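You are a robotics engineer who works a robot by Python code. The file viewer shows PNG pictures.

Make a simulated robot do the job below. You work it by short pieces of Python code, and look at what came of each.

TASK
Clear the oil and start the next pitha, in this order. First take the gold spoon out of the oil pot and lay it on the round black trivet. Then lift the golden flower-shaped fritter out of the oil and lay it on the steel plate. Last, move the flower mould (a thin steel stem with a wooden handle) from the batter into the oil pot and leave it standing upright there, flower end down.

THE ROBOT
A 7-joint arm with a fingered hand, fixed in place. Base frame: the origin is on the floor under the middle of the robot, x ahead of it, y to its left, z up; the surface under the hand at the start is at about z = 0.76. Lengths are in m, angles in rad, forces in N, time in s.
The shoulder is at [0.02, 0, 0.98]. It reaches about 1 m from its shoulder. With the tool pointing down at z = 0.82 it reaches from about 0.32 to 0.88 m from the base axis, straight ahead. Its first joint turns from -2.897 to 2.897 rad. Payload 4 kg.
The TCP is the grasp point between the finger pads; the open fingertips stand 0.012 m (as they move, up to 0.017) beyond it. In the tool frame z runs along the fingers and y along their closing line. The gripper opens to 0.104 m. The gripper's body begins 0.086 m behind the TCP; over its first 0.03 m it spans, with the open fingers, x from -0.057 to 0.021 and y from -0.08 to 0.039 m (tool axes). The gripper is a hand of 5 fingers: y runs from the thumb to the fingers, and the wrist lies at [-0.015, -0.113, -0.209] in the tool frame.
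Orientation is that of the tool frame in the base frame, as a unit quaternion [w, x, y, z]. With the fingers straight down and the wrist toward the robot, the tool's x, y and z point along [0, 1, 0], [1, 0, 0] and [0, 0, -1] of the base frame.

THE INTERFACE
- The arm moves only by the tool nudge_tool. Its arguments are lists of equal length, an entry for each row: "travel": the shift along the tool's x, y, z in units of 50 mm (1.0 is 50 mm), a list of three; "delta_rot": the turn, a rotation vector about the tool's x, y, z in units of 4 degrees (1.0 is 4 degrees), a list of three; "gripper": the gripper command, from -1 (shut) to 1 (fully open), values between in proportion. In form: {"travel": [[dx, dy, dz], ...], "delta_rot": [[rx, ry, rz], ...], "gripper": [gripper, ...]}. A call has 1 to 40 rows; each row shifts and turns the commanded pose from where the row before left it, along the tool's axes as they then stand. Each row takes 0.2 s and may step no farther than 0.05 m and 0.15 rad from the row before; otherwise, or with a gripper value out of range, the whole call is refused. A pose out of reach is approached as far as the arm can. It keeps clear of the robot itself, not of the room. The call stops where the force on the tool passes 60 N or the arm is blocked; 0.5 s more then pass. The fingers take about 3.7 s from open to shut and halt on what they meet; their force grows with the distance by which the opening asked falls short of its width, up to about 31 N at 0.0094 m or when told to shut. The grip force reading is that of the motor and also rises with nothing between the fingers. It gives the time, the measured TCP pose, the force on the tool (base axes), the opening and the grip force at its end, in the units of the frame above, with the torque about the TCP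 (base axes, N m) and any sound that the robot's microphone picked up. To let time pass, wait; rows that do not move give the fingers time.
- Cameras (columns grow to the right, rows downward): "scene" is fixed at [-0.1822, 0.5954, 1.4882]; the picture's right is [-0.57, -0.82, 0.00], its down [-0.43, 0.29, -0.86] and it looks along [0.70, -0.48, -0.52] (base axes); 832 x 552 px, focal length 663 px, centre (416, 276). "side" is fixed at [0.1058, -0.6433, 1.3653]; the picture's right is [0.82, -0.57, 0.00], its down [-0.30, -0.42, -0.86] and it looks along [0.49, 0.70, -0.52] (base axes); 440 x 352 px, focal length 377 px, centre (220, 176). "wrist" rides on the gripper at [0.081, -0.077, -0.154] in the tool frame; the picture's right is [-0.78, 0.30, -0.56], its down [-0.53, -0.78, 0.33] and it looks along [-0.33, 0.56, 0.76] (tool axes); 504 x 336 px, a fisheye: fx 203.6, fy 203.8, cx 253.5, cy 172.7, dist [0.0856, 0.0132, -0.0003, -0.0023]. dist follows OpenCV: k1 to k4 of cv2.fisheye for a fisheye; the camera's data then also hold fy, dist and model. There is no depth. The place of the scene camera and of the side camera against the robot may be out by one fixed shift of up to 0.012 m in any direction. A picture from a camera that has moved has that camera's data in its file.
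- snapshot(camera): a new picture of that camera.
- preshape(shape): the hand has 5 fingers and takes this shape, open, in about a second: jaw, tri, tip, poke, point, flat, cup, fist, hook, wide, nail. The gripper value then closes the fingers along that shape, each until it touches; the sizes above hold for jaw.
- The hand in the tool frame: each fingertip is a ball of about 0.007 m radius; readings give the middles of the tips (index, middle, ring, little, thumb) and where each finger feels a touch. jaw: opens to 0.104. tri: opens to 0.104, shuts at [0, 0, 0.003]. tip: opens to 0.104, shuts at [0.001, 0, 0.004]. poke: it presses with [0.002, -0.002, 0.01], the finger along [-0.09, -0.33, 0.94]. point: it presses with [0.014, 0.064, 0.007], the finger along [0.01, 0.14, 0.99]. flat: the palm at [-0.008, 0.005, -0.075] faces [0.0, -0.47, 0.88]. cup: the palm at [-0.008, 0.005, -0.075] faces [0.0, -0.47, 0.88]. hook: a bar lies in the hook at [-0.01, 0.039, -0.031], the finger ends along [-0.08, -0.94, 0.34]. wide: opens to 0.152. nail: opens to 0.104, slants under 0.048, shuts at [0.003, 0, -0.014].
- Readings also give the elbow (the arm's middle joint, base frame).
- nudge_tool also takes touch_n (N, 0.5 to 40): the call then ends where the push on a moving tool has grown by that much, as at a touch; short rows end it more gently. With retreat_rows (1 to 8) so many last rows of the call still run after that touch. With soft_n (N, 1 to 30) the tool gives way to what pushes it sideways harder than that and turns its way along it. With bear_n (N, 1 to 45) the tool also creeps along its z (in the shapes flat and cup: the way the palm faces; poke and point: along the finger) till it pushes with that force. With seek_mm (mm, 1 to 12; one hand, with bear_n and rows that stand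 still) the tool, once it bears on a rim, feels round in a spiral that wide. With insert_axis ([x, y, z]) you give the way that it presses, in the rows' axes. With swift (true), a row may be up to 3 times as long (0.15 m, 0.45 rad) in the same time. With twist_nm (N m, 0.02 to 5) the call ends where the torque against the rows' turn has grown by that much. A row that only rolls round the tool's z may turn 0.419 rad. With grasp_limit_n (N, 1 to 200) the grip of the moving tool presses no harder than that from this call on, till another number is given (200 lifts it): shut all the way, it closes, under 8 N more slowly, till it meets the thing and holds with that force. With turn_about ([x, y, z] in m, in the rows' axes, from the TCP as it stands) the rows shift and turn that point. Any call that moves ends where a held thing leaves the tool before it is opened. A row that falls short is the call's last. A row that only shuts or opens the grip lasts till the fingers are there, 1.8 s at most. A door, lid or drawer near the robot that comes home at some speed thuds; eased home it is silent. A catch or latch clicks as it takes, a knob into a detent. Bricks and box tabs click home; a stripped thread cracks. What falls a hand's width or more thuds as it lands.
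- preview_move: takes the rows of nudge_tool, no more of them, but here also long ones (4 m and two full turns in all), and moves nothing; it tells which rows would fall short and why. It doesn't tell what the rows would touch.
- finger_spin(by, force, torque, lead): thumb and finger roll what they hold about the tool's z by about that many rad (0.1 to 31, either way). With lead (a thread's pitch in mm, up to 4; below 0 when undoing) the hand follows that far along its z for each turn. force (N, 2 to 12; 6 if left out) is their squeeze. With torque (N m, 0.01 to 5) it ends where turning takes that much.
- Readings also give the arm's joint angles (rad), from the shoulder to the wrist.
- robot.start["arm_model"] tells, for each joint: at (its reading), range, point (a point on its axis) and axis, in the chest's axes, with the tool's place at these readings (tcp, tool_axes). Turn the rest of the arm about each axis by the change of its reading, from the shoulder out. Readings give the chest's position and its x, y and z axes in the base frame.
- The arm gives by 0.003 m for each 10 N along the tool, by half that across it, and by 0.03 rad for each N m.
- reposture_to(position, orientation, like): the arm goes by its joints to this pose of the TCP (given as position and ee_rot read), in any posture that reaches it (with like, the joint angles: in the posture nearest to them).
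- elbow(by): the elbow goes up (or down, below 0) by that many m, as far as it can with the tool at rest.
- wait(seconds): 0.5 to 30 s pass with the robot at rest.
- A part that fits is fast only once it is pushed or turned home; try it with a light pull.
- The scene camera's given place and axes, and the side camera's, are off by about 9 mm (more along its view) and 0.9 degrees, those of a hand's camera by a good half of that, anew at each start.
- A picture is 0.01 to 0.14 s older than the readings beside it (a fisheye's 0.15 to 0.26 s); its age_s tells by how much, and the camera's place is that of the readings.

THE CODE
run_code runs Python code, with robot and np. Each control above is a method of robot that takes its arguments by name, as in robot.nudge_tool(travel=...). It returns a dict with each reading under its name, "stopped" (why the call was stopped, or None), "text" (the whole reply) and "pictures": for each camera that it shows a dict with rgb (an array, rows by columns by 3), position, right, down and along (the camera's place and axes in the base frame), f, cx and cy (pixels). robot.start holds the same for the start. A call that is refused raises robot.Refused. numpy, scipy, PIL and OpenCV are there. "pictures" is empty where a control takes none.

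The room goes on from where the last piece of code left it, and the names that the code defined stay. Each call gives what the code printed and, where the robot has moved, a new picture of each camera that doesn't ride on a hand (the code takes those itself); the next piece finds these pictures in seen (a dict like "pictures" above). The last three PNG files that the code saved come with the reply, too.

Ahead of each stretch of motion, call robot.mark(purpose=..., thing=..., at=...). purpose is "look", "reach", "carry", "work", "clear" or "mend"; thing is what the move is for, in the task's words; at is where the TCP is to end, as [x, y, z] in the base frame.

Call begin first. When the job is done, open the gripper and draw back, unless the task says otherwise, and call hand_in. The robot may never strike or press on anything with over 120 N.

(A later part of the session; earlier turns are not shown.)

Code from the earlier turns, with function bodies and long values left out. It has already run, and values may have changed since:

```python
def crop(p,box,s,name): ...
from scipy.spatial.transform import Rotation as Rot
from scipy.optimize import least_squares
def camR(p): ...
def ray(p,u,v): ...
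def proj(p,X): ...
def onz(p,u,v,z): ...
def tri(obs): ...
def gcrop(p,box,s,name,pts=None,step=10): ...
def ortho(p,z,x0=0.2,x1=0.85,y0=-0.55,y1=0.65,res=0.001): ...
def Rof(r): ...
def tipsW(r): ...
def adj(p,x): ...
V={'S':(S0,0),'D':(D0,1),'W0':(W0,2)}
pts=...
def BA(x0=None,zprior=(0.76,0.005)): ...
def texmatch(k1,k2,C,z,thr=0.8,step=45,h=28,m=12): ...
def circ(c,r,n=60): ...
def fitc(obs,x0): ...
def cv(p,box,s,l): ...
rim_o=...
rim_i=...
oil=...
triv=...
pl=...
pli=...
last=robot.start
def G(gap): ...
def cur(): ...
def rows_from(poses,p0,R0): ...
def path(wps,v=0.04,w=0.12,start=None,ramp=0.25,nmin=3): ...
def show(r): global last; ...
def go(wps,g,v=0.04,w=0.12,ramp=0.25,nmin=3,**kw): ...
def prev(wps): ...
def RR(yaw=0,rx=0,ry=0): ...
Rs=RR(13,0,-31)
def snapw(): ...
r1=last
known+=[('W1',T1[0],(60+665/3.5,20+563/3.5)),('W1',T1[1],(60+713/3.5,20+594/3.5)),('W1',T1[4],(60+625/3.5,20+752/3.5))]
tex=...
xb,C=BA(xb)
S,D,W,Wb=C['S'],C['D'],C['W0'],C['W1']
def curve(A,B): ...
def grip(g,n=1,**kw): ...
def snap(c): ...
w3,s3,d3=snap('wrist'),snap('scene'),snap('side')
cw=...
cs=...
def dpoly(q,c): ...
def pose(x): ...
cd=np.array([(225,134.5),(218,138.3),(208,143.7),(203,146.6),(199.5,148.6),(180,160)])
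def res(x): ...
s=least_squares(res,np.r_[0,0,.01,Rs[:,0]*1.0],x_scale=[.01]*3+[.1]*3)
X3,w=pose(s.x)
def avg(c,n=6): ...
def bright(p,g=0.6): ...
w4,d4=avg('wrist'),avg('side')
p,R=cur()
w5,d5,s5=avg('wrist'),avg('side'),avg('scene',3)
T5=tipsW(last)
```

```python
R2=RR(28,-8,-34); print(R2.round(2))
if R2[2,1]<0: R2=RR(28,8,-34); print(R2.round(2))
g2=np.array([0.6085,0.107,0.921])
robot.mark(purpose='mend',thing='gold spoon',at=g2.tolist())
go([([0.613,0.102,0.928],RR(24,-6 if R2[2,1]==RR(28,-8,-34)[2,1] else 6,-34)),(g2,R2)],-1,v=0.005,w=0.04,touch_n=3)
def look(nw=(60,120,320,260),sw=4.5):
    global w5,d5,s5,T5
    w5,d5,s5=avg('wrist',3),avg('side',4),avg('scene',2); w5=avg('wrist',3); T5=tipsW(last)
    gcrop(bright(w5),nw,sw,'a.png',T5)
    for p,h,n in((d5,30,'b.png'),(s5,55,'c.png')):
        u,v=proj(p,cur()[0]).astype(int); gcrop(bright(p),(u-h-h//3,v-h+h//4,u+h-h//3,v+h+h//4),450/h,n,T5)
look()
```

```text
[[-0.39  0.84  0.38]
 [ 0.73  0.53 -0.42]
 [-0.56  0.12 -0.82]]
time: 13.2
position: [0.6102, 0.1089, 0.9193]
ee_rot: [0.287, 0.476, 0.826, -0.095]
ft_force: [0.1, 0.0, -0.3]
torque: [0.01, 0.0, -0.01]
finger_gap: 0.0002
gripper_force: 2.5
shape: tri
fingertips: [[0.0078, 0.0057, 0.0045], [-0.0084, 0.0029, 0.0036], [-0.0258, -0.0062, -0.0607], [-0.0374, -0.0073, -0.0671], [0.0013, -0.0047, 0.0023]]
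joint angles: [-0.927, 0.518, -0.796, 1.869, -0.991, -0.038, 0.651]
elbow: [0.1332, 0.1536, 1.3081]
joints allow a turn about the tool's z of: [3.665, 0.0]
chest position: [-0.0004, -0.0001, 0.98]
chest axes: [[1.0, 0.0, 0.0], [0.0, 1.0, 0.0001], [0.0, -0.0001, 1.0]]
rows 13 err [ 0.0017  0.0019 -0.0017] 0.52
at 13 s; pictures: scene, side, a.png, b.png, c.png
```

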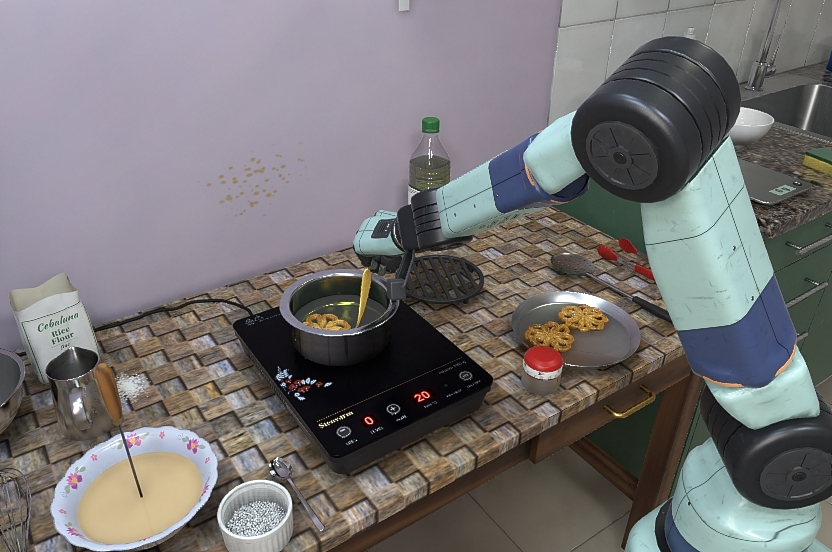

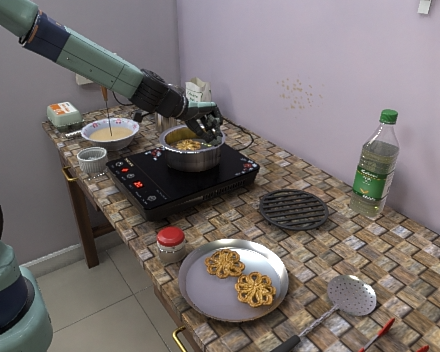

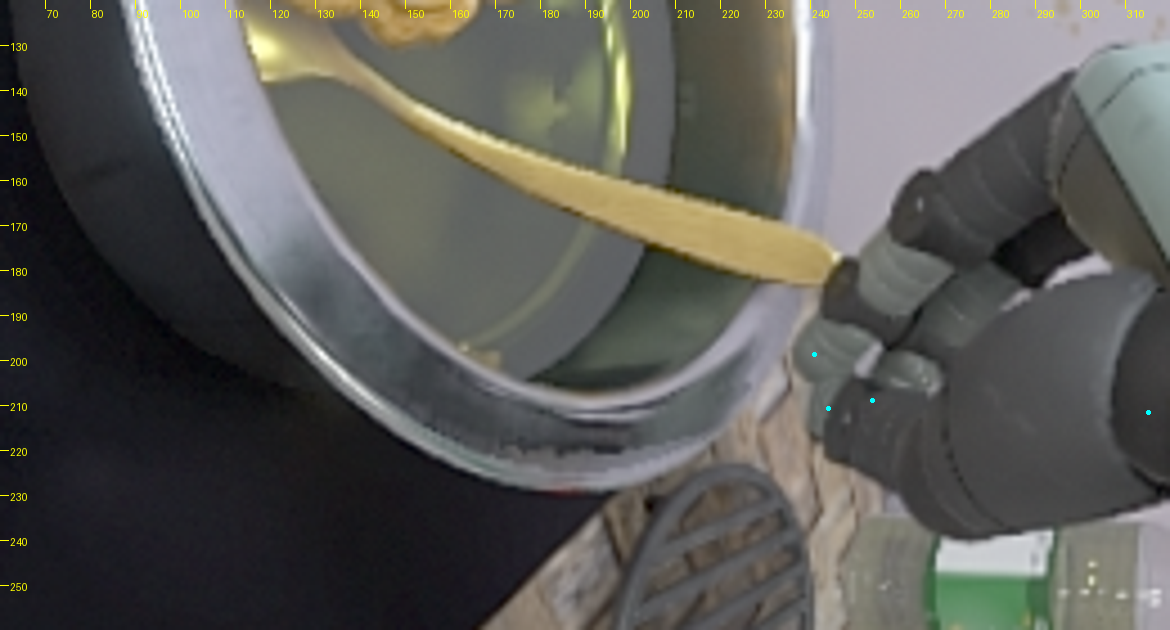

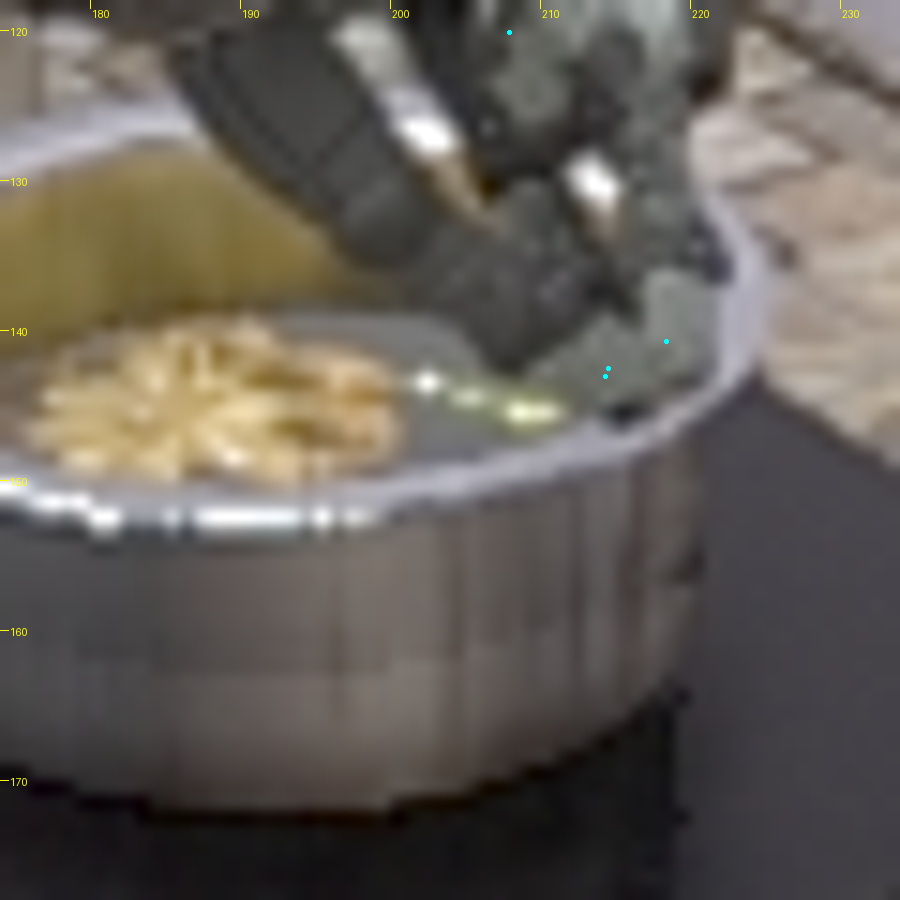

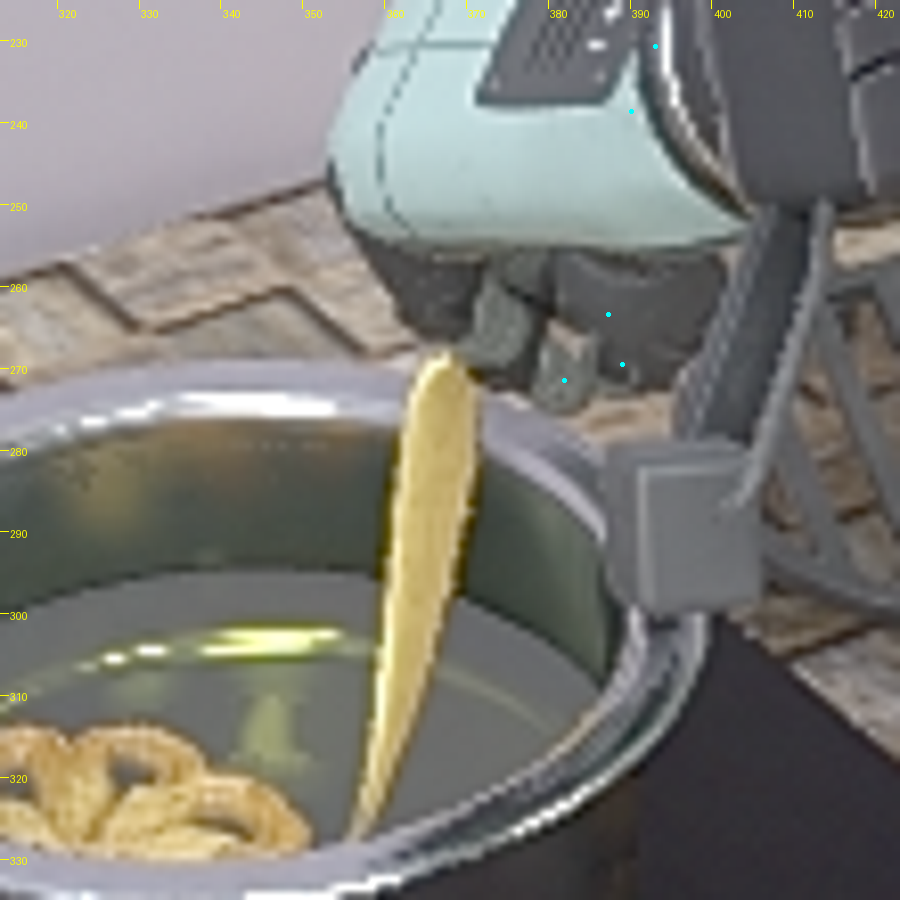

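```python
gcrop(w5,(0,0,340,280),3.5,'a.png',step=20)
print(tri([(w5,246.5,178),(s5,367.5,268)]))
print(onz(w5,246.5,178,.91),onz(s5,367.5,268,.91),tipsW(last))
w6,s6,d6=w5,s5,d5
S,D,W=C['S'],C['D'],C['W0']
def reb(obs): return [({0:S,1:D,2:W}[0 if o[0]['f']>600 else 1 if o[0]['f']>300 else 2],o[1],o[2]) for o in obs]
ri=reb(rim_i)+cv(w3,(0,20),4,[(186,330),(225,540),(330,710),(520,810),(700,800),(850,650),(915,430),(880,160),(230,120)])
print('rim i',fitc(ri,[.58,.2,.9,.08]),'rim o',fitc(reb(rim_o)+cv(w3,(0,20),4,[(35,330),(150,690),(560,928),(900,730),(968,420)]),[.58,.2,.9,.09]))
print('oil',fitc(reb(oil)+cv(w3,(0,20),4,[(450,40),(300,72),(680,130),(790,300),(812,450),(770,600)]),[.58,.2,.86,.08]))
print('trivet',fitc(reb(triv),[.72,-.09,.78,.08]),'plate',fitc(reb(pl),[.44,-.19,.78,.11]),fitc(reb(pli),[.44,-.19,.765,.09]))
```

```text
(array([0.64  , 0.1277, 0.9097]), [array([-0.2, -0.1]), array([ 0.1, -0.1])])
[0.63973521 0.12767077 0.91      ] [0.63936431 0.12822511 0.91      ] [[0.61373636 0.11568635 0.91188248]
 [0.61722988 0.10273985 0.92143619]
 [0.59156628 0.1128489  0.98274888]
 [0.5926208  0.10653242 0.99439878]
 [0.60663414 0.10637611 0.91614016]]
rim i (array([0.5981, 0.2049, 0.895 , 0.0786]), np.float64(0.0105)) rim o (array([0.5978, 0.2027, 0.8964, 0.0954]), np.float64(0.0055))
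oil (array([0.5985, 0.2052, 0.8542, 0.0801]), np.float64(0.0032))
trivet (array([ 0.7267, -0.0891,  0.771 ,  0.0908]), np.float64(0.0028)) plate (array([ 0.4507, -0.1917,  0.775 ,  0.1149]), np.float64(0.0013)) (array([ 0.4506, -0.1916,  0.7611,  0.0998]), np.float64(0.0022))
at 13 s; pictures: a.png
```

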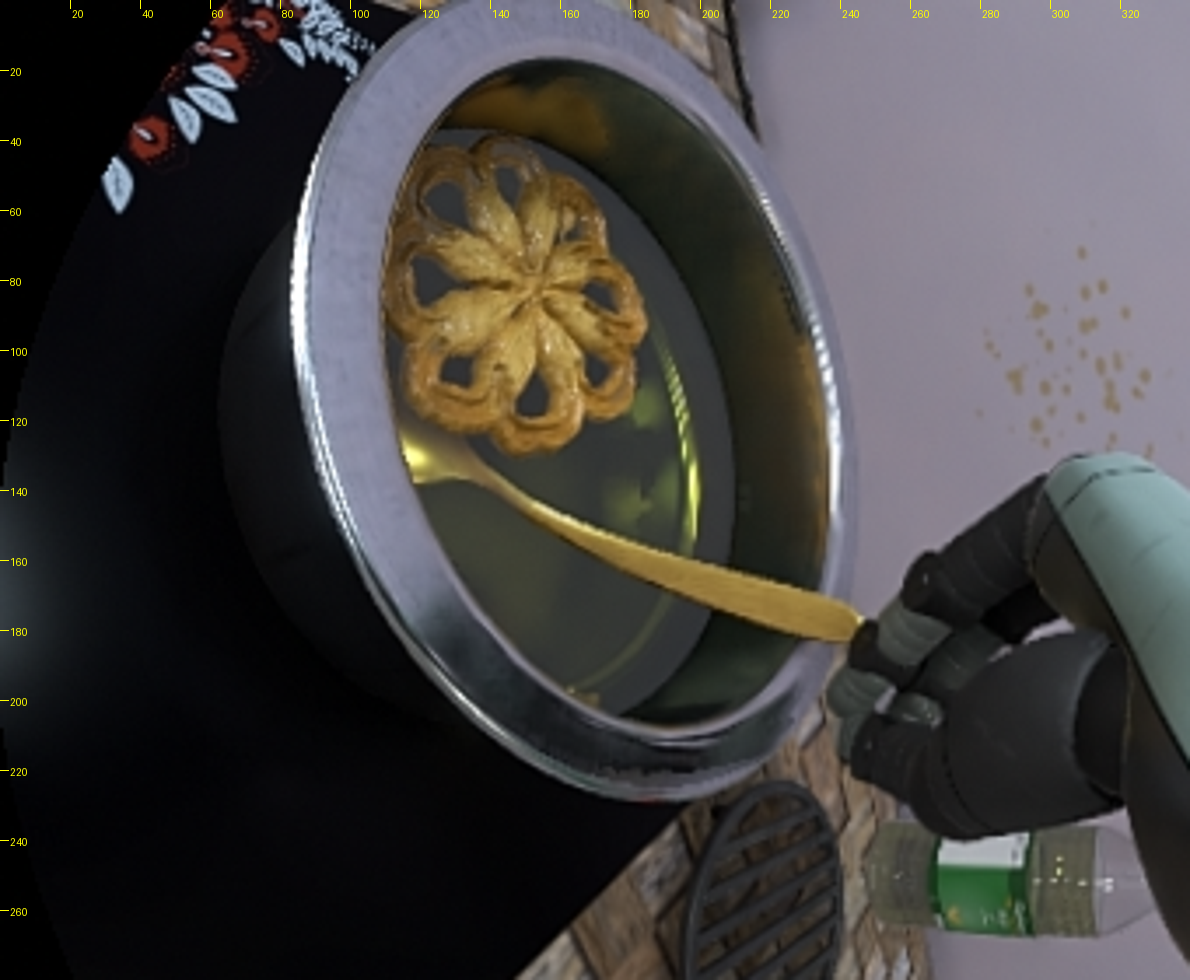

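```python
PC=np.array([0.598,0.204]); ZR=0.896
cw=np.array([o[1:] for o in cv(w6,(60,120),4.5,[(290,45),(350,73),(400,110),(450,140),(520,170),(600,200),(700,232),(780,252),(840,262),(900,275)])])
cs=np.array([(367.8,262),(367.5,268),(366.5,277),(365.2,287),(363.8,297),(362,307),(359.7,317),(357.5,326),(354,336)])
def rimgap(X):
    r=np.linalg.norm(X[:,:2]-PC,axis=1); return np.interp(0.079,r[:3][::-1],X[:3,2][::-1])-ZR
def res(x):
    X,w=pose(x); r=[dpoly(q,cw) for q in proj(w6,X[1:])]+[dpoly(q,cs) for q in proj(s6,X[1:6])]
    r+=list((proj(w6,X[-1])-[141,138.5])/3)+list(proj(w6,X[0])-[247,178.3])+list(proj(s6,X[0])-[367.5,268])+[(rimgap(X)-0.002)/0.001]
    return r
s=least_squares(res,np.r_[0.015,0.045,-.02,0,0,.5],x_scale=[.01]*3+[.1]*3); X6,w=pose(s.x)
print(s.cost,s.fun.round(1)); print(X6.round(4),w.round(2)); t=X6[3]-X6[1]; print('yaw',np.degrees(np.arctan2(t[1],t[0]))-90,'slope',np.degrees(np.arcsin(t[2]/np.linalg.norm(t))))
p1,R1=np.array(r1['position']),Rof(r1)
def onx(p,u,v,x,p1=p1,R1=R1):
    o=R1.T@(p['position']-p1); d=R1.T@ray(p,u,v); return (o+d*(x-o[0])/d[0]).round(3)
print('idx DIP',onx(Wb,255,167,0.008),'PIP',onx(Wb,272,153,0.009),onx(S,355,237.5,.008))
print('mid DIP',onx(D,220,111.5,-.009),'PIP',onx(D,220,101.5,-.009),'MCP',onx(D,211,84,-.009))
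print('thumb IP',onx(D,196.5,118,0),'MCP',onx(D,189,107,0),'base',onx(D,188,91,0))
print('little PIP',onx(D,214,98,-.042),'DIP',onx(D,207.5,100,-.04),'ring PIP',onx(D,214.5,103,-.027),'DIP',onx(D,207.5,104,-.026))
```

```text
1.4227585068931927 [-0.7 -0.3  0.   0.3 -0.1  0.2 -0.1 -0.4 -0.5 -0.3  0.9 -0.3 -0.1 -0.3
  0.4  0.  -0.7 -0.1]
[[0.6441 0.1254 0.908 ]
 [0.6313 0.1359 0.8952]
 [0.6186 0.1462 0.8824]
 [0.6076 0.1565 0.8703]
 [0.5985 0.1669 0.858 ]
 [0.5914 0.1786 0.8459]
 [0.5861 0.1926 0.8324]] [-0.25  0.6   0.76]
yaw 48.95764284866945 slope -38.55231221867529
idx DIP [0.008 0.046 0.004] PIP [ 0.009  0.049 -0.025] [0.008 0.054 0.009]
mid DIP [-0.009  0.042 -0.007] PIP [-0.009  0.055 -0.031] MCP [-0.009  0.049 -0.082]
thumb IP [ 0.    -0.035 -0.015] MCP [ 0.    -0.043 -0.047] base [ 0.    -0.026 -0.084]
little PIP [-0.042  0.008 -0.044] DIP [-0.04  -0.013 -0.045] ring PIP [-0.027  0.018 -0.032] DIP [-0.026 -0.005 -0.036]
at 13 s; pictures: none, as the robot has not moved
```

```python
R3=RR(45,38,-33); print(R3.round(2))
p,R=cur()
prev([(p+[0,0,0.04],RR(30,2,-34)),([0.62,0.145,0.96],R3),([0.62,0.145,0.89],R3),([0.62,0.145,1.0],R3),([0.69,-0.115,0.97],RR(-40,38,0)),([0.695,-0.125,0.79],RR(-40,38,0))])
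AM=robot.start['arm_model']
def fk(q):
    P_=np.array(AM['point']+[AM['tcp']],float); A=np.array(AM['axis'],float); Rt=np.array(AM['tool_axes']).T
    for i in range(7):
        Q=Rot.from_rotvec(A[i]/np.linalg.norm(A[i])*(q[i]-AM['at'][i])).as_matrix()
        P_[i+1:]=(P_[i+1:]-P_[i])@Q.T+P_[i]; A[i+1:]=A[i+1:]@Q.T; Rt=Q@Rt
    return P_+[0,0,.98],Rt
rng=np.array(AM['range'])
def ik(p,R,q0):
    def r(q): P_,Rt=fk(q); return np.r_[(P_[-1]-p)*100,Rot.from_matrix(Rt.T@R).as_rotvec()*20,(q-q0)*0.3]
    s=least_squares(r,np.clip(q0,rng[:,0]+1e-3,rng[:,1]-1e-3),bounds=(rng[:,0],rng[:,1])); return s.x,np.linalg.norm(s.fun[:6])
def iks(wps):
    q=np.array(last['joint angles'])
    for a,b in wps: q,e=ik(np.array(a),b,q); print(q.round(2),round(e,3),'wrist',fk(q)[0][5].round(3))
iks([(p+[0,0,0.04],RR(30,2,-34)),([0.62,0.145,0.96],R3),([0.62,0.145,0.89],R3),([0.62,0.145,1.0],R3),([0.69,-0.115,0.97],RR(-40,38,0)),([0.695,-0.125,0.79],RR(-40,38,0))])
```

```text
[[-0.59  0.79 -0.13]
 [ 0.59  0.32 -0.74]
 [-0.54 -0.52 -0.66]]
every row is in reach
fingertips at the last pose, as now bent (base frame): [[0.701, -0.12, 0.785], [0.689, -0.132, 0.787], [0.704, -0.165, 0.843], [0.698, -0.177, 0.848], [0.692, -0.121, 0.792]]
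[-0.61  0.4  -0.37  1.72 -0.62  0.36  0.12] 0.019 wrist [0.465 0.148 1.144]
[-0.57  0.69 -0.23  1.19 -0.44  1.11 -0.21] 0.01 wrist [0.566 0.254 1.165]
[-0.58  0.76 -0.24  1.26 -0.45  0.98 -0.13] 0.001 wrist [0.566 0.254 1.095]
[-0.57  0.66 -0.23  1.12 -0.43  1.19 -0.26] 0.002 wrist [0.566 0.254 1.205]
[ 0.2   1.04 -0.09  0.44  0.08  1.67  0.46] 0.021 wrist [ 0.71  -0.152  1.205]
[ 0.2   1.17 -0.08  0.69  0.09  1.31  0.44] 0.005 wrist [ 0.716 -0.162  1.025]
at 13 s; pictures: scene, side
```

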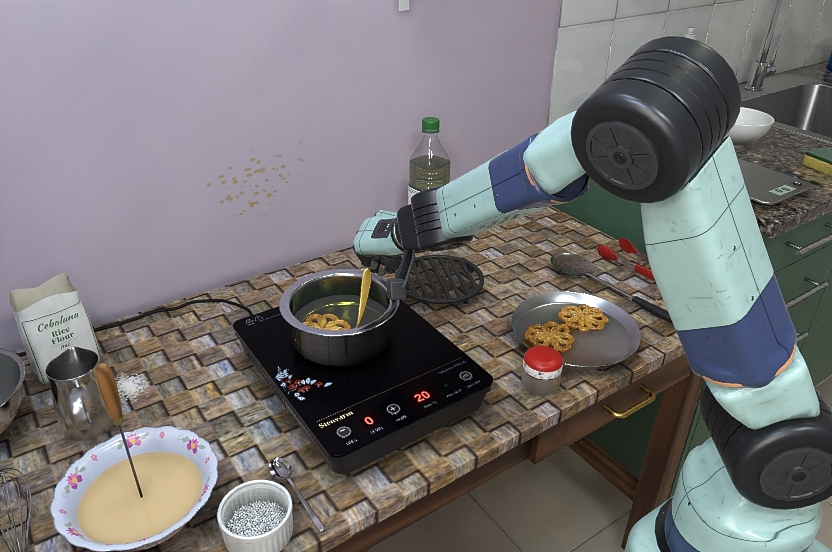

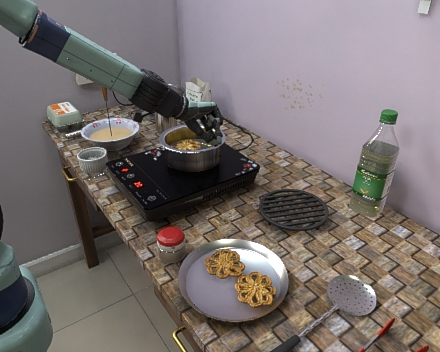

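```python
robot.mark(purpose='mend',thing='gold spoon',at=[0.62,0.145,0.89])
p,R=cur()
go([(p+[-0.004,0,0.03],RR(28,0,-34)),([0.612,0.155,0.965],R3)],lambda u: -1 if u<0.3 else G(0.028),v=0.015,w=0.1)
look((40,40,340,300),4)
```

```text
time: 15.8
position: [0.6114, 0.1545, 0.9674]
ee_rot: [0.129, 0.431, 0.805, -0.388]
ft_force: [0.4, -0.1, -0.2]
torque: [0.02, 0.02, 0.0]
finger_gap: 0.0283
gripper_force: 0.1
shape: tri
fingertips: [[0.0081, 0.0215, 0.0043], [-0.0094, 0.0207, 0.0043], [-0.0254, -0.0078, -0.0563], [-0.0363, -0.0083, -0.0621], [0.0006, -0.0214, 0.0033]]
joint angles: [-0.485, 0.66, -0.051, 1.199, -0.564, 1.15, -0.138]
elbow: [0.2259, 0.1074, 1.2811]
joints allow a turn about the tool's z of: [2.269, -1.222]
chest position: [-0.0004, 0.0, 0.98]
chest axes: [[1.0, 0.0, 0.0], [0.0, 1.0, 0.0], [0.0, 0.0, 1.0]]
rows 11 err [-0.0006 -0.0005  0.0024] 0.51
at 16 s; pictures: scene, side, a.png, b.png, c.png
```

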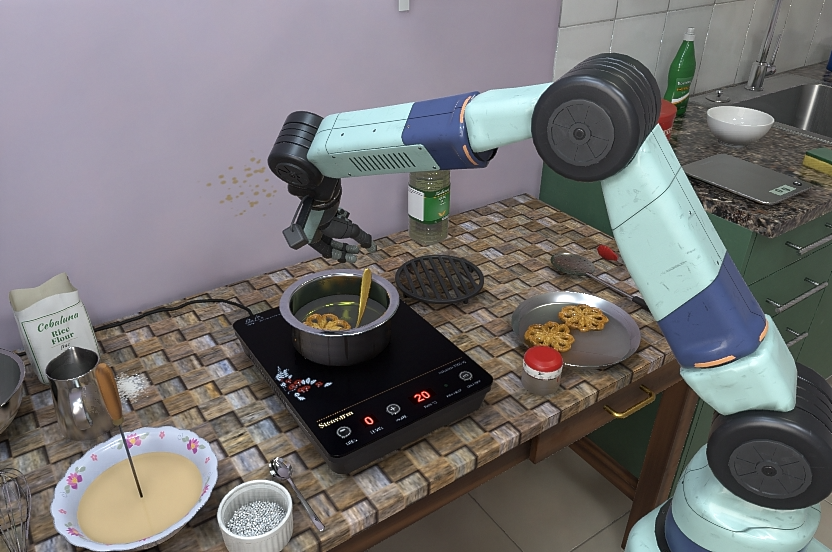

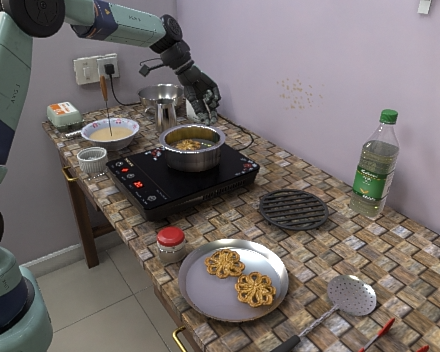

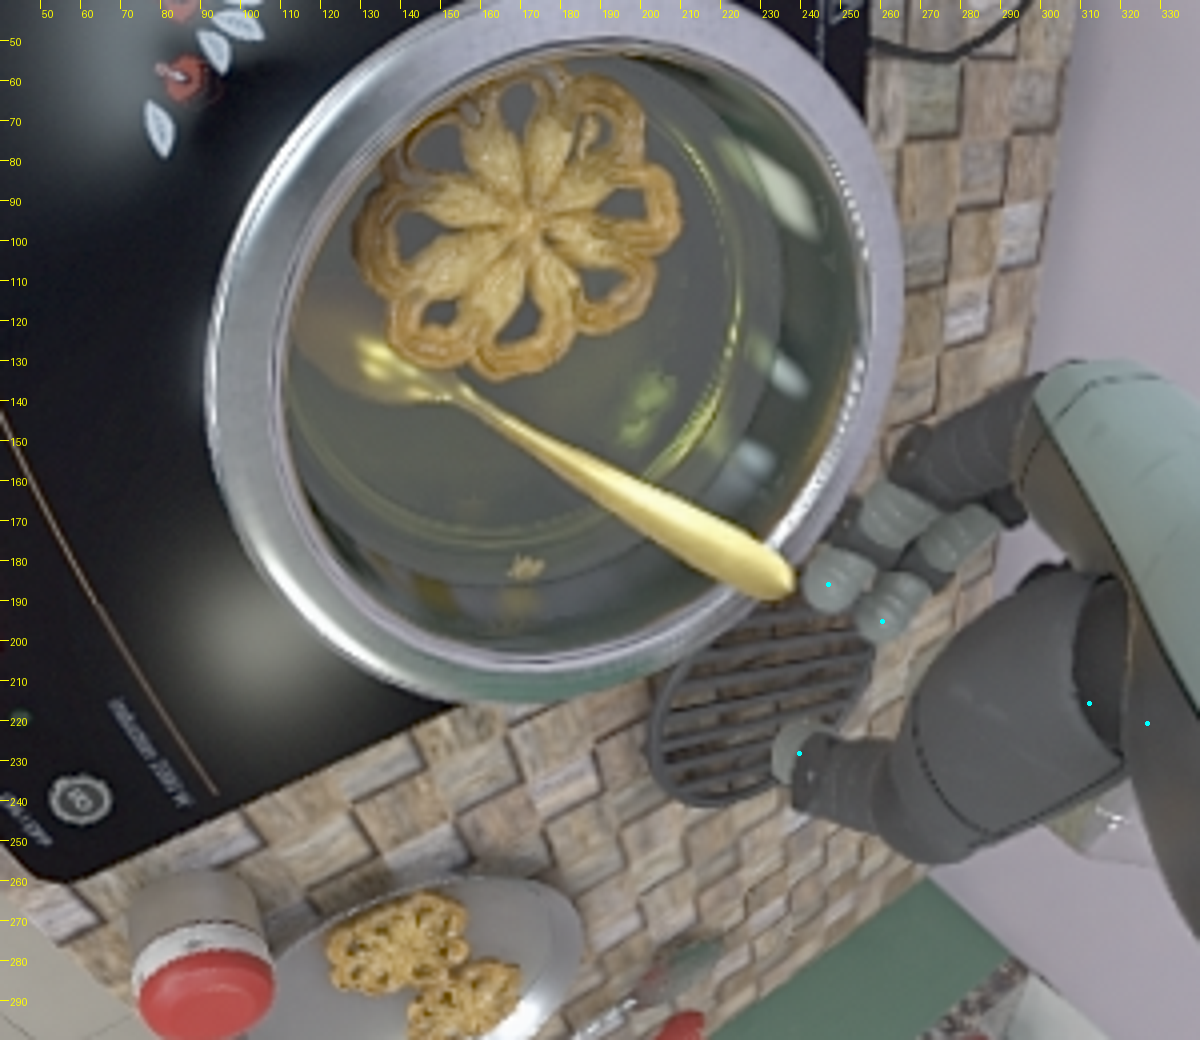

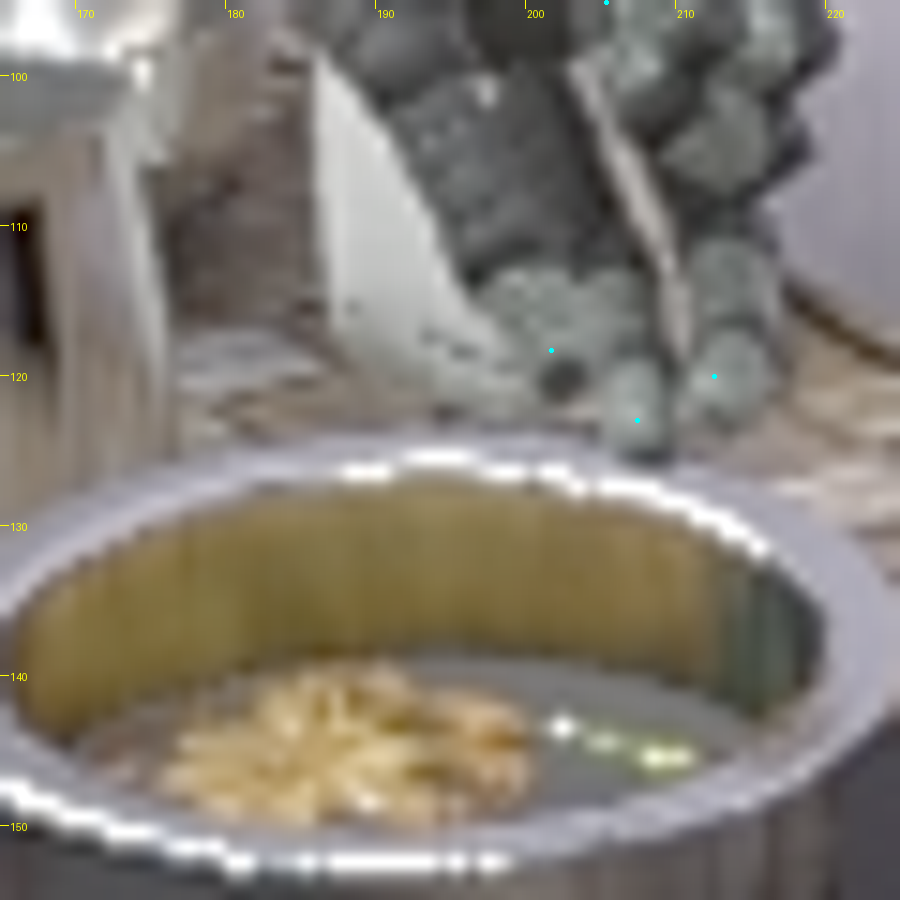

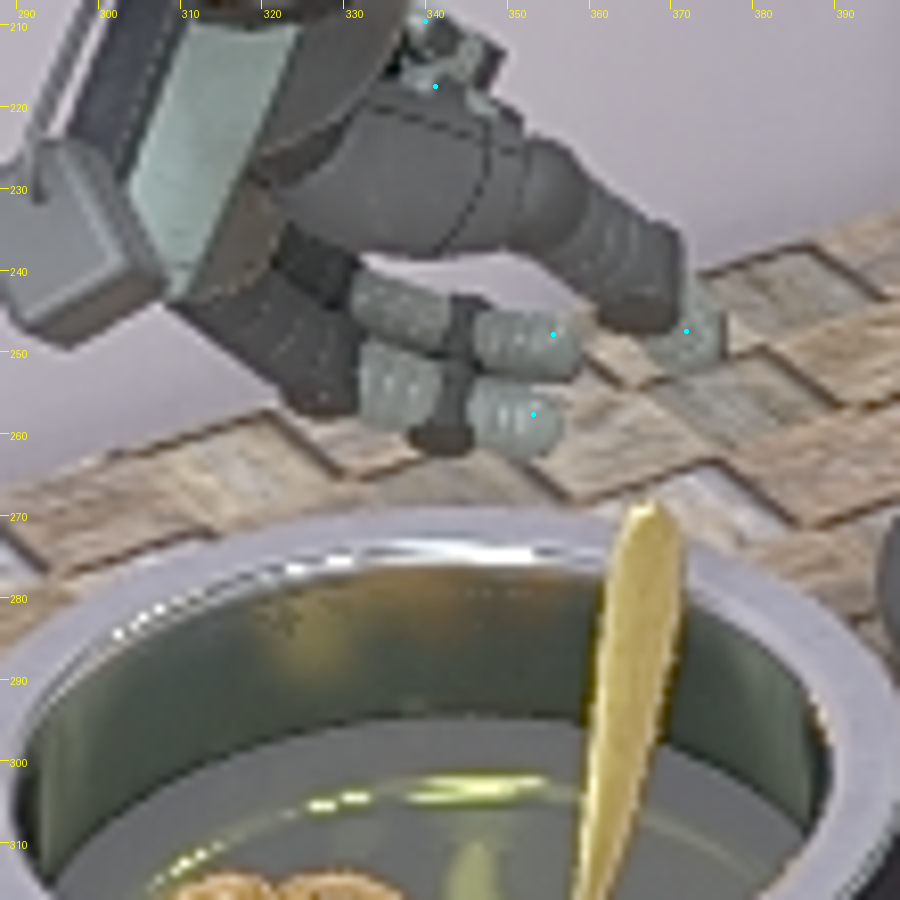

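```python
def unadj(p,x):
    R=Rot.from_rotvec(x[3:6]).as_matrix().T@camR(p); q=dict(p); q['position']=p['position']-R.T@x[:3]; q['right'],q['down'],q['along']=R; return q
w7,s7,d7,T7,r7=w5,s5,d5,T5,last
V['W7']=(unadj(w7,xb[12:18]),2); C['W7']=w7; V['W6']=(unadj(w6,xb[12:18]),2); C['W6']=w6
pts[0]['W7']=(40+81/4,40+799/4)
pts.append(dict(W7=(40+528/4,40+222/4),W6=(535/3.5,285/3.5)))
pts.append(dict(W7=(40+159/4,40+129/4),W6=(119/3.5,185/3.5),S=(220+486/4.5,290+425/4.5),W1=(37/2.5,363/2.5),W0=(30+170/8,40+572/8),D=(70+512/6,60+595/6)))
known+=[('S',T7[0],(352.3,258.3)),('S',T7[1],(354.8,249)),('S',T7[4],(371.8,247.8)),('D',T7[0],(207.5,122.5)),('D',T7[1],(213.3,120.2)),('W7',T7[0],(247,186)),('W7',T7[1],(260.3,194.7))]
for a in ('S','W0'):
    t=texmatch(a,'W7',C,xb[18],thr=0.75); print(len(t)); tex+=t
xb,C=BA(xb); S,D,w6,w7=C['S'],C['D'],C['W6'],C['W7']
for o in pts[-2:]+pts[:1]: print(tri([(C[k],*uv) for k,uv in o.items()]))
c7=cv(w7,(40,40),4,[(795,587),(760,569),(720,547),(680,524),(640,501),(600,477),(550,448),(500,417),(465,394)])
curve(c7,[(w6,*u) for u in np.r_[[[118,127]],cw]]);print();curve(c7,[(S,*u) for u in cs])
ro=cv(w7,(40,40),4,[(204,380),(250,195),(430,5),(800,65),(902,290),(860,490),(520,704),(290,595)])+cv(w6,(0,0),3.5,[(290,290),(350,75),(350,570),(480,750),(660,801),(800,730),(860,450),(800,170)])
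print(fitc(ro,[.58,.2,.9,.09]))
ri=cv(w7,(40,40),4,[(286,380),(345,200),(600,57),(780,120),(860,300),(790,515),(520,654),(340,560)])+cv(w6,(0,0),3.5,[(384,290),(440,120),(560,60),(720,135),(826,450),(790,660),(680,727),(500,600)])
print(fitc(ri,[.58,.2,.9,.08]))
```

```text
29
37
rms 0.5778375578891177 
 [[-0.      0.0081 -0.0017  0.0085 -0.0002  0.009 ]
 [-0.0072  0.0007  0.004   0.0026 -0.0033  0.0063]
 [ 0.0061  0.0047 -0.0027 -0.01    0.0002 -0.0095]] 0.7570319253429938
(array([0.5937, 0.2395, 0.8601]), [array([0.5, 0.4]), array([-0.6, -0.5])])
(array([0.5108, 0.2758, 0.8218]), [array([1.4, 0.4]), array([-0.2, -0.4]), array([0.2, 0.2]), array([-0.2, -0.2]), array([-0. ,  0.1]), array([-0.2, -0.1])])
(array([0.4099, 0.093 , 0.8249]), [array([ 0.6, -0.4]), array([-0.1, -0.1]), array([-0.1, -0. ]), array([-0. , -0.8])])
[0.645  0.1258 0.9085] 0.0 [245.7 178.1]
[0.6376 0.1311 0.8996] 0.0 [234.6 176.2]
[0.6288 0.1382 0.8905] 0.0 [221.9 173.1]
[0.62   0.1458 0.8817] 0.2 [208.6 169.3]
[0.611  0.1537 0.8736] 0.4 [195.3 165.1]
[0.602  0.1621 0.8663] 0.4 [181.8 160.1]
[0.5904 0.1727 0.8586] 0.4 [164.9 153.2]
[0.5787 0.1846 0.8533] 0.1 [148.6 144.3]
[0.5704 0.1938 0.8515] 0.1 [137.4 136.1]

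[0.6462 0.1242 0.9069] 0.0 [367.5 268.2]
[0.6376 0.1311 0.8998] 0.0 [366.7 275.1]
[0.6284 0.1388 0.8913] 0.0 [365.7 283.2]
[0.6197 0.1463 0.8824] 0.1 [364.6 291.5]
[0.6105 0.1543 0.8749] 0.0 [363.4 299.3]
[0.6017 0.1625 0.8671] 0.1 [361.9 307.3]
[0.5898 0.1737 0.8607] 0.0 [359.9 316.1]
[0.5786 0.1846 0.8534] 0.0 [357.7 325.4]
[0.5708 0.193  0.8496] 0.0 [355.6 331.5]
(array([0.5952, 0.2056, 0.9059, 0.0928]), np.float64(0.0079))
(array([0.5981, 0.204 , 0.8986, 0.0779]), np.float64(0.0045))
at 16 s; pictures: none, as the robot has not moved
```

```python
p7,R7=np.array(r7['position']),Rof(r7); s7=dict(S,rgb=s7['rgb']); d7=dict(D,rgb=d7['rgb'])
print('idx DIP',onx(s7,343,257.5,.008,p7,R7),'PIP',onx(s7,328,252.5,.009,p7,R7),'mid DIP',onx(s7,344.5,247,-.009,p7,R7),onx(s7,328,240,-.009,p7,R7),'thumb',onx(s7,366.5,241,0,p7,R7),onx(s7,353,231,0,p7,R7))
H=np.array([(0.008,0.021,0.004,.007),(0.008,0.033,-0.008,.009),(0.009,0.043,-0.030,.01),(0.011,0.03,-0.08,.013),(-0.009,0.021,0.004,.007),(-0.009,0.034,-0.007,.009),(-0.009,0.047,-0.031,.01),(-0.009,0.032,-0.08,.013),(-0.027,0.02,-0.034,.01),(-0.026,-0.003,-0.037,.009),(-0.043,0.012,-0.045,.01),(-0.04,-0.008,-0.045,.009),(-0.046,0.025,-0.085,.013),(0,-0.021,0.003,.008),(0,-0.031,-0.013,.011),(0,-0.04,-0.045,.013)])
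gcrop(bright(s7),(290,200,400,290),9,'a.png',p7+H[:,:3]@R7.T)
gcrop(bright(w7),(220,110,360,270),6,'b.png',p7+H[:,:3]@R7.T)
RW=0.0765
def clr(p,R,H=H):
    X=p+H[:,:3]@R.T; r=np.linalg.norm(X[:,:2]-PC,axis=1); dz=np.maximum(X[:,2]-0.898,0); dr=np.maximum(RW-r,0)
    return np.hypot(dz,dr)-H[:,3]
HP=np.array([(0.6455,0.125,0.908),(0.6376,0.1311,0.8997),(0.6286,0.1385,0.891),(0.6198,0.146,0.882),(0.6107,0.154,0.8742),(0.6018,0.1623,0.8667)])
ss=np.r_[0,np.cumsum(np.linalg.norm(np.diff(HP,axis=0),axis=1))]; hp=lambda s: np.array([np.interp(s,ss,HP[:,i]) for i in range(3)])
for s_ in(.04,.045,.05):
  t=hp(s_+.01)-hp(s_-.01); yw=np.degrees(np.arctan2(t[1],t[0]))-90; sl=np.degrees(np.arcsin(t[2]/np.linalg.norm(t))); print(s_,hp(s_),yw,sl)
  for th in(38,45,52):
    R=RR(yw,th,sl); p=hp(s_)-0.007*R[:,1]-0.0035*R[:,2]; print('  ',th,(clr(p,R)*1000).round(0))
```

```text
idx DIP [ 0.008  0.034 -0.006] PIP [ 0.009  0.043 -0.031] mid DIP [-0.009  0.032 -0.009] [-0.009  0.04  -0.038] thumb [ 0.    -0.031 -0.017] [ 0.    -0.035 -0.049]
0.04 [0.62110614 0.14488681 0.88333582] 49.20252177447688 -35.89240389410941
   38 [11. 14. 16. 26. -2. -1.  0. 26. 12. 28. 29. 40. 47. -0. 11. 41.]
   45 [10. 12. 13. 16. -3. -3. -3. 16.  7. 26. 26. 38. 40.  3. 15. 46.]
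   52 [ 9. 10. 10.  7. -4. -5. -6.  5.  3. 24. 22. 35. 32.  6. 20. 51.]
0.045 [0.61801586 0.14756848 0.88047073] 48.983345897155885 -34.610248245563405
   38 [15. 18. 20. 26.  2.  3.  4. 25. 11. 28. 27. 39. 44.  2. 11. 40.]
   45 [14. 16. 17. 16.  1.  1.  1. 15.  7. 26. 23. 36. 37.  5. 16. 46.]
   52 [13. 14. 14.  8.  0. -1. -3.  4.  2. 23. 18. 33. 29.  8. 20. 51.]
0.05 [0.61485834 0.15034432 0.87776429] 48.47853469471846 -33.1379039593975
   38 [20. 22. 23. 26.  6.  7.  7. 24. 11. 28. 25. 37. 42.  5. 12. 40.]
   45 [19. 20. 20. 16.  5.  5.  4. 14.  7. 26. 20. 35. 34.  7. 16. 46.]
   52 [17. 19. 18.  9.  4.  4.  1.  3.  3. 23. 16. 32. 26. 10. 21. 51.]
at 16 s; pictures: a.png, b.png
```

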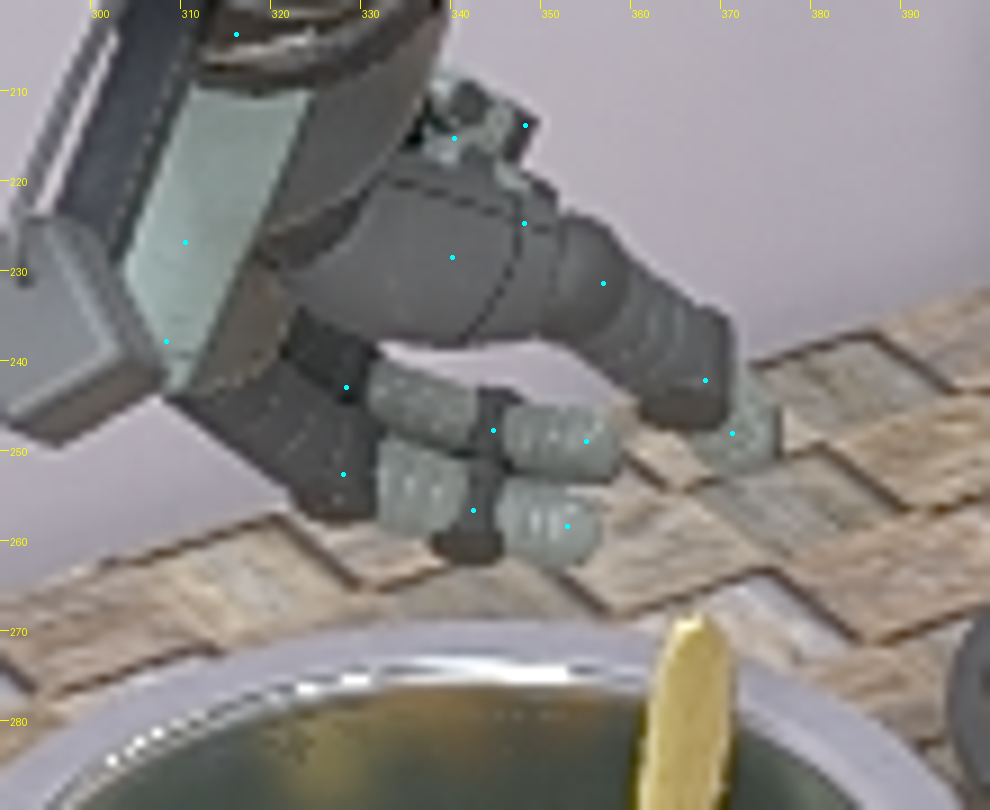

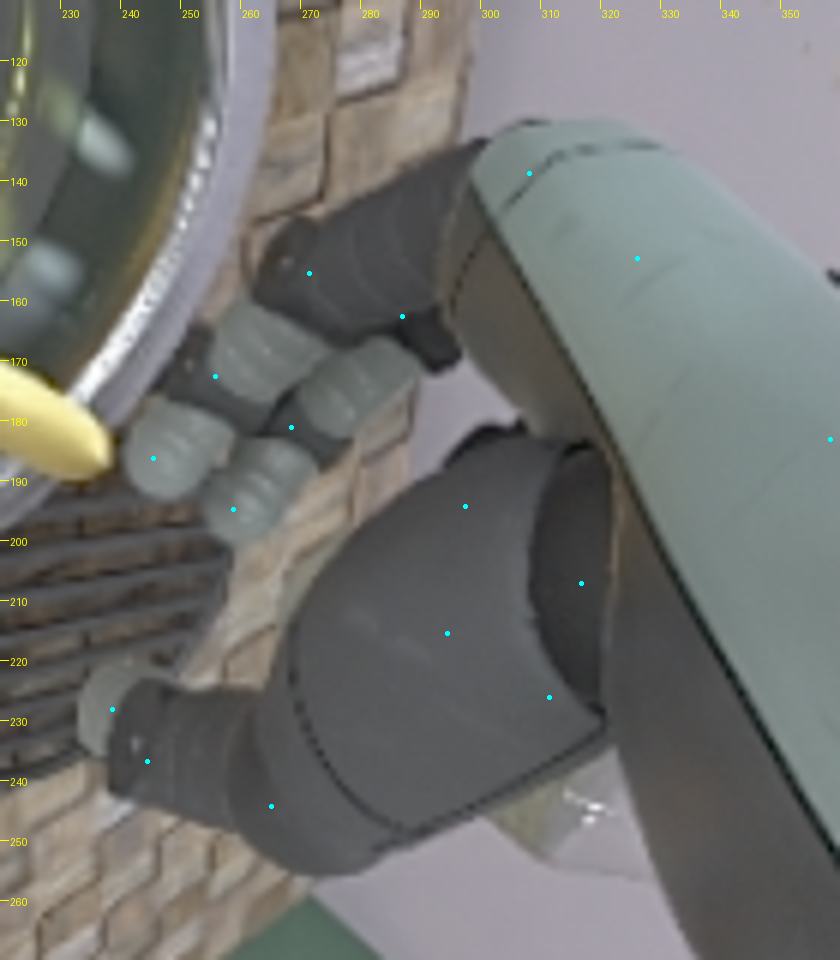

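```python
H[6,:3]=(-0.009,0.043,-0.035)
R3=RR(48.7,47,-33.5); Rh=RR(48.7,0,-33.5); t_,u_,n_=Rh[:,0],Rh[:,1],-Rh[:,2]
g3=hp(0.048)-0.007*R3[:,1]-0.0035*R3[:,2]
wp=[(g3+0.008*u_+0.035*n_+0.002*t_,R3),(g3+0.008*u_+0.008*n_+0.005*t_,R3),(g3,R3)]
for a,b in wp: print(a.round(4),clr(a,b).min().round(4))
robot.mark(purpose='mend',thing='gold spoon',at=g3.tolist())
go(wp,G(0.028),v=0.005,w=0.03,ramp=0.15,touch_n=3)
look((120,100,320,260),6)
print('handle in tool',((np.array([hp(a) for a in(.039,.048,.057)])-cur()[0])@cur()[1]).round(4))
gcrop(bright(w5),(120,100,320,260),6,'a.png',np.r_[T5,HP])
```

```text
[0.6011 0.1702 0.9132] 0.0216
[0.6104 0.162  0.889 ] 0.0085
[0.6115 0.1503 0.8851] 0.0032
time: 20.8
position: [0.6113, 0.1502, 0.8849]
ee_rot: [0.112, 0.418, 0.78, -0.452]
ft_force: [-0.5, -0.3, -0.6]
torque: [0.0, -0.03, -0.02]
finger_gap: 0.0283
gripper_force: 0.1
shape: tri
fingertips: [[0.0081, 0.0215, 0.0043], [-0.0094, 0.0207, 0.0043], [-0.0254, -0.0078, -0.0563], [-0.0363, -0.0083, -0.0621], [0.0006, -0.0214, 0.0033]]
joint angles: [-0.513, 0.822, -0.08, 1.176, -0.602, 1.168, -0.086]
elbow: [0.2627, 0.1378, 1.2399]
joints allow a turn about the tool's z of: [2.094, -1.222]
chest position: [-0.0004, 0.0, 0.98]
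chest axes: [[1.0, 0.0, 0.0], [0.0, 1.0, 0.0], [0.0, 0.0, 1.0]]
rows 23 err [-0.0002 -0.0001 -0.0002] 0.25
handle in tool [[-0.0092  0.007   0.0031]
 [-0.0002  0.0071  0.0032]
 [ 0.0088  0.007   0.0031]]
at 21 s; pictures: scene, side, b.png, c.png, a.png
```

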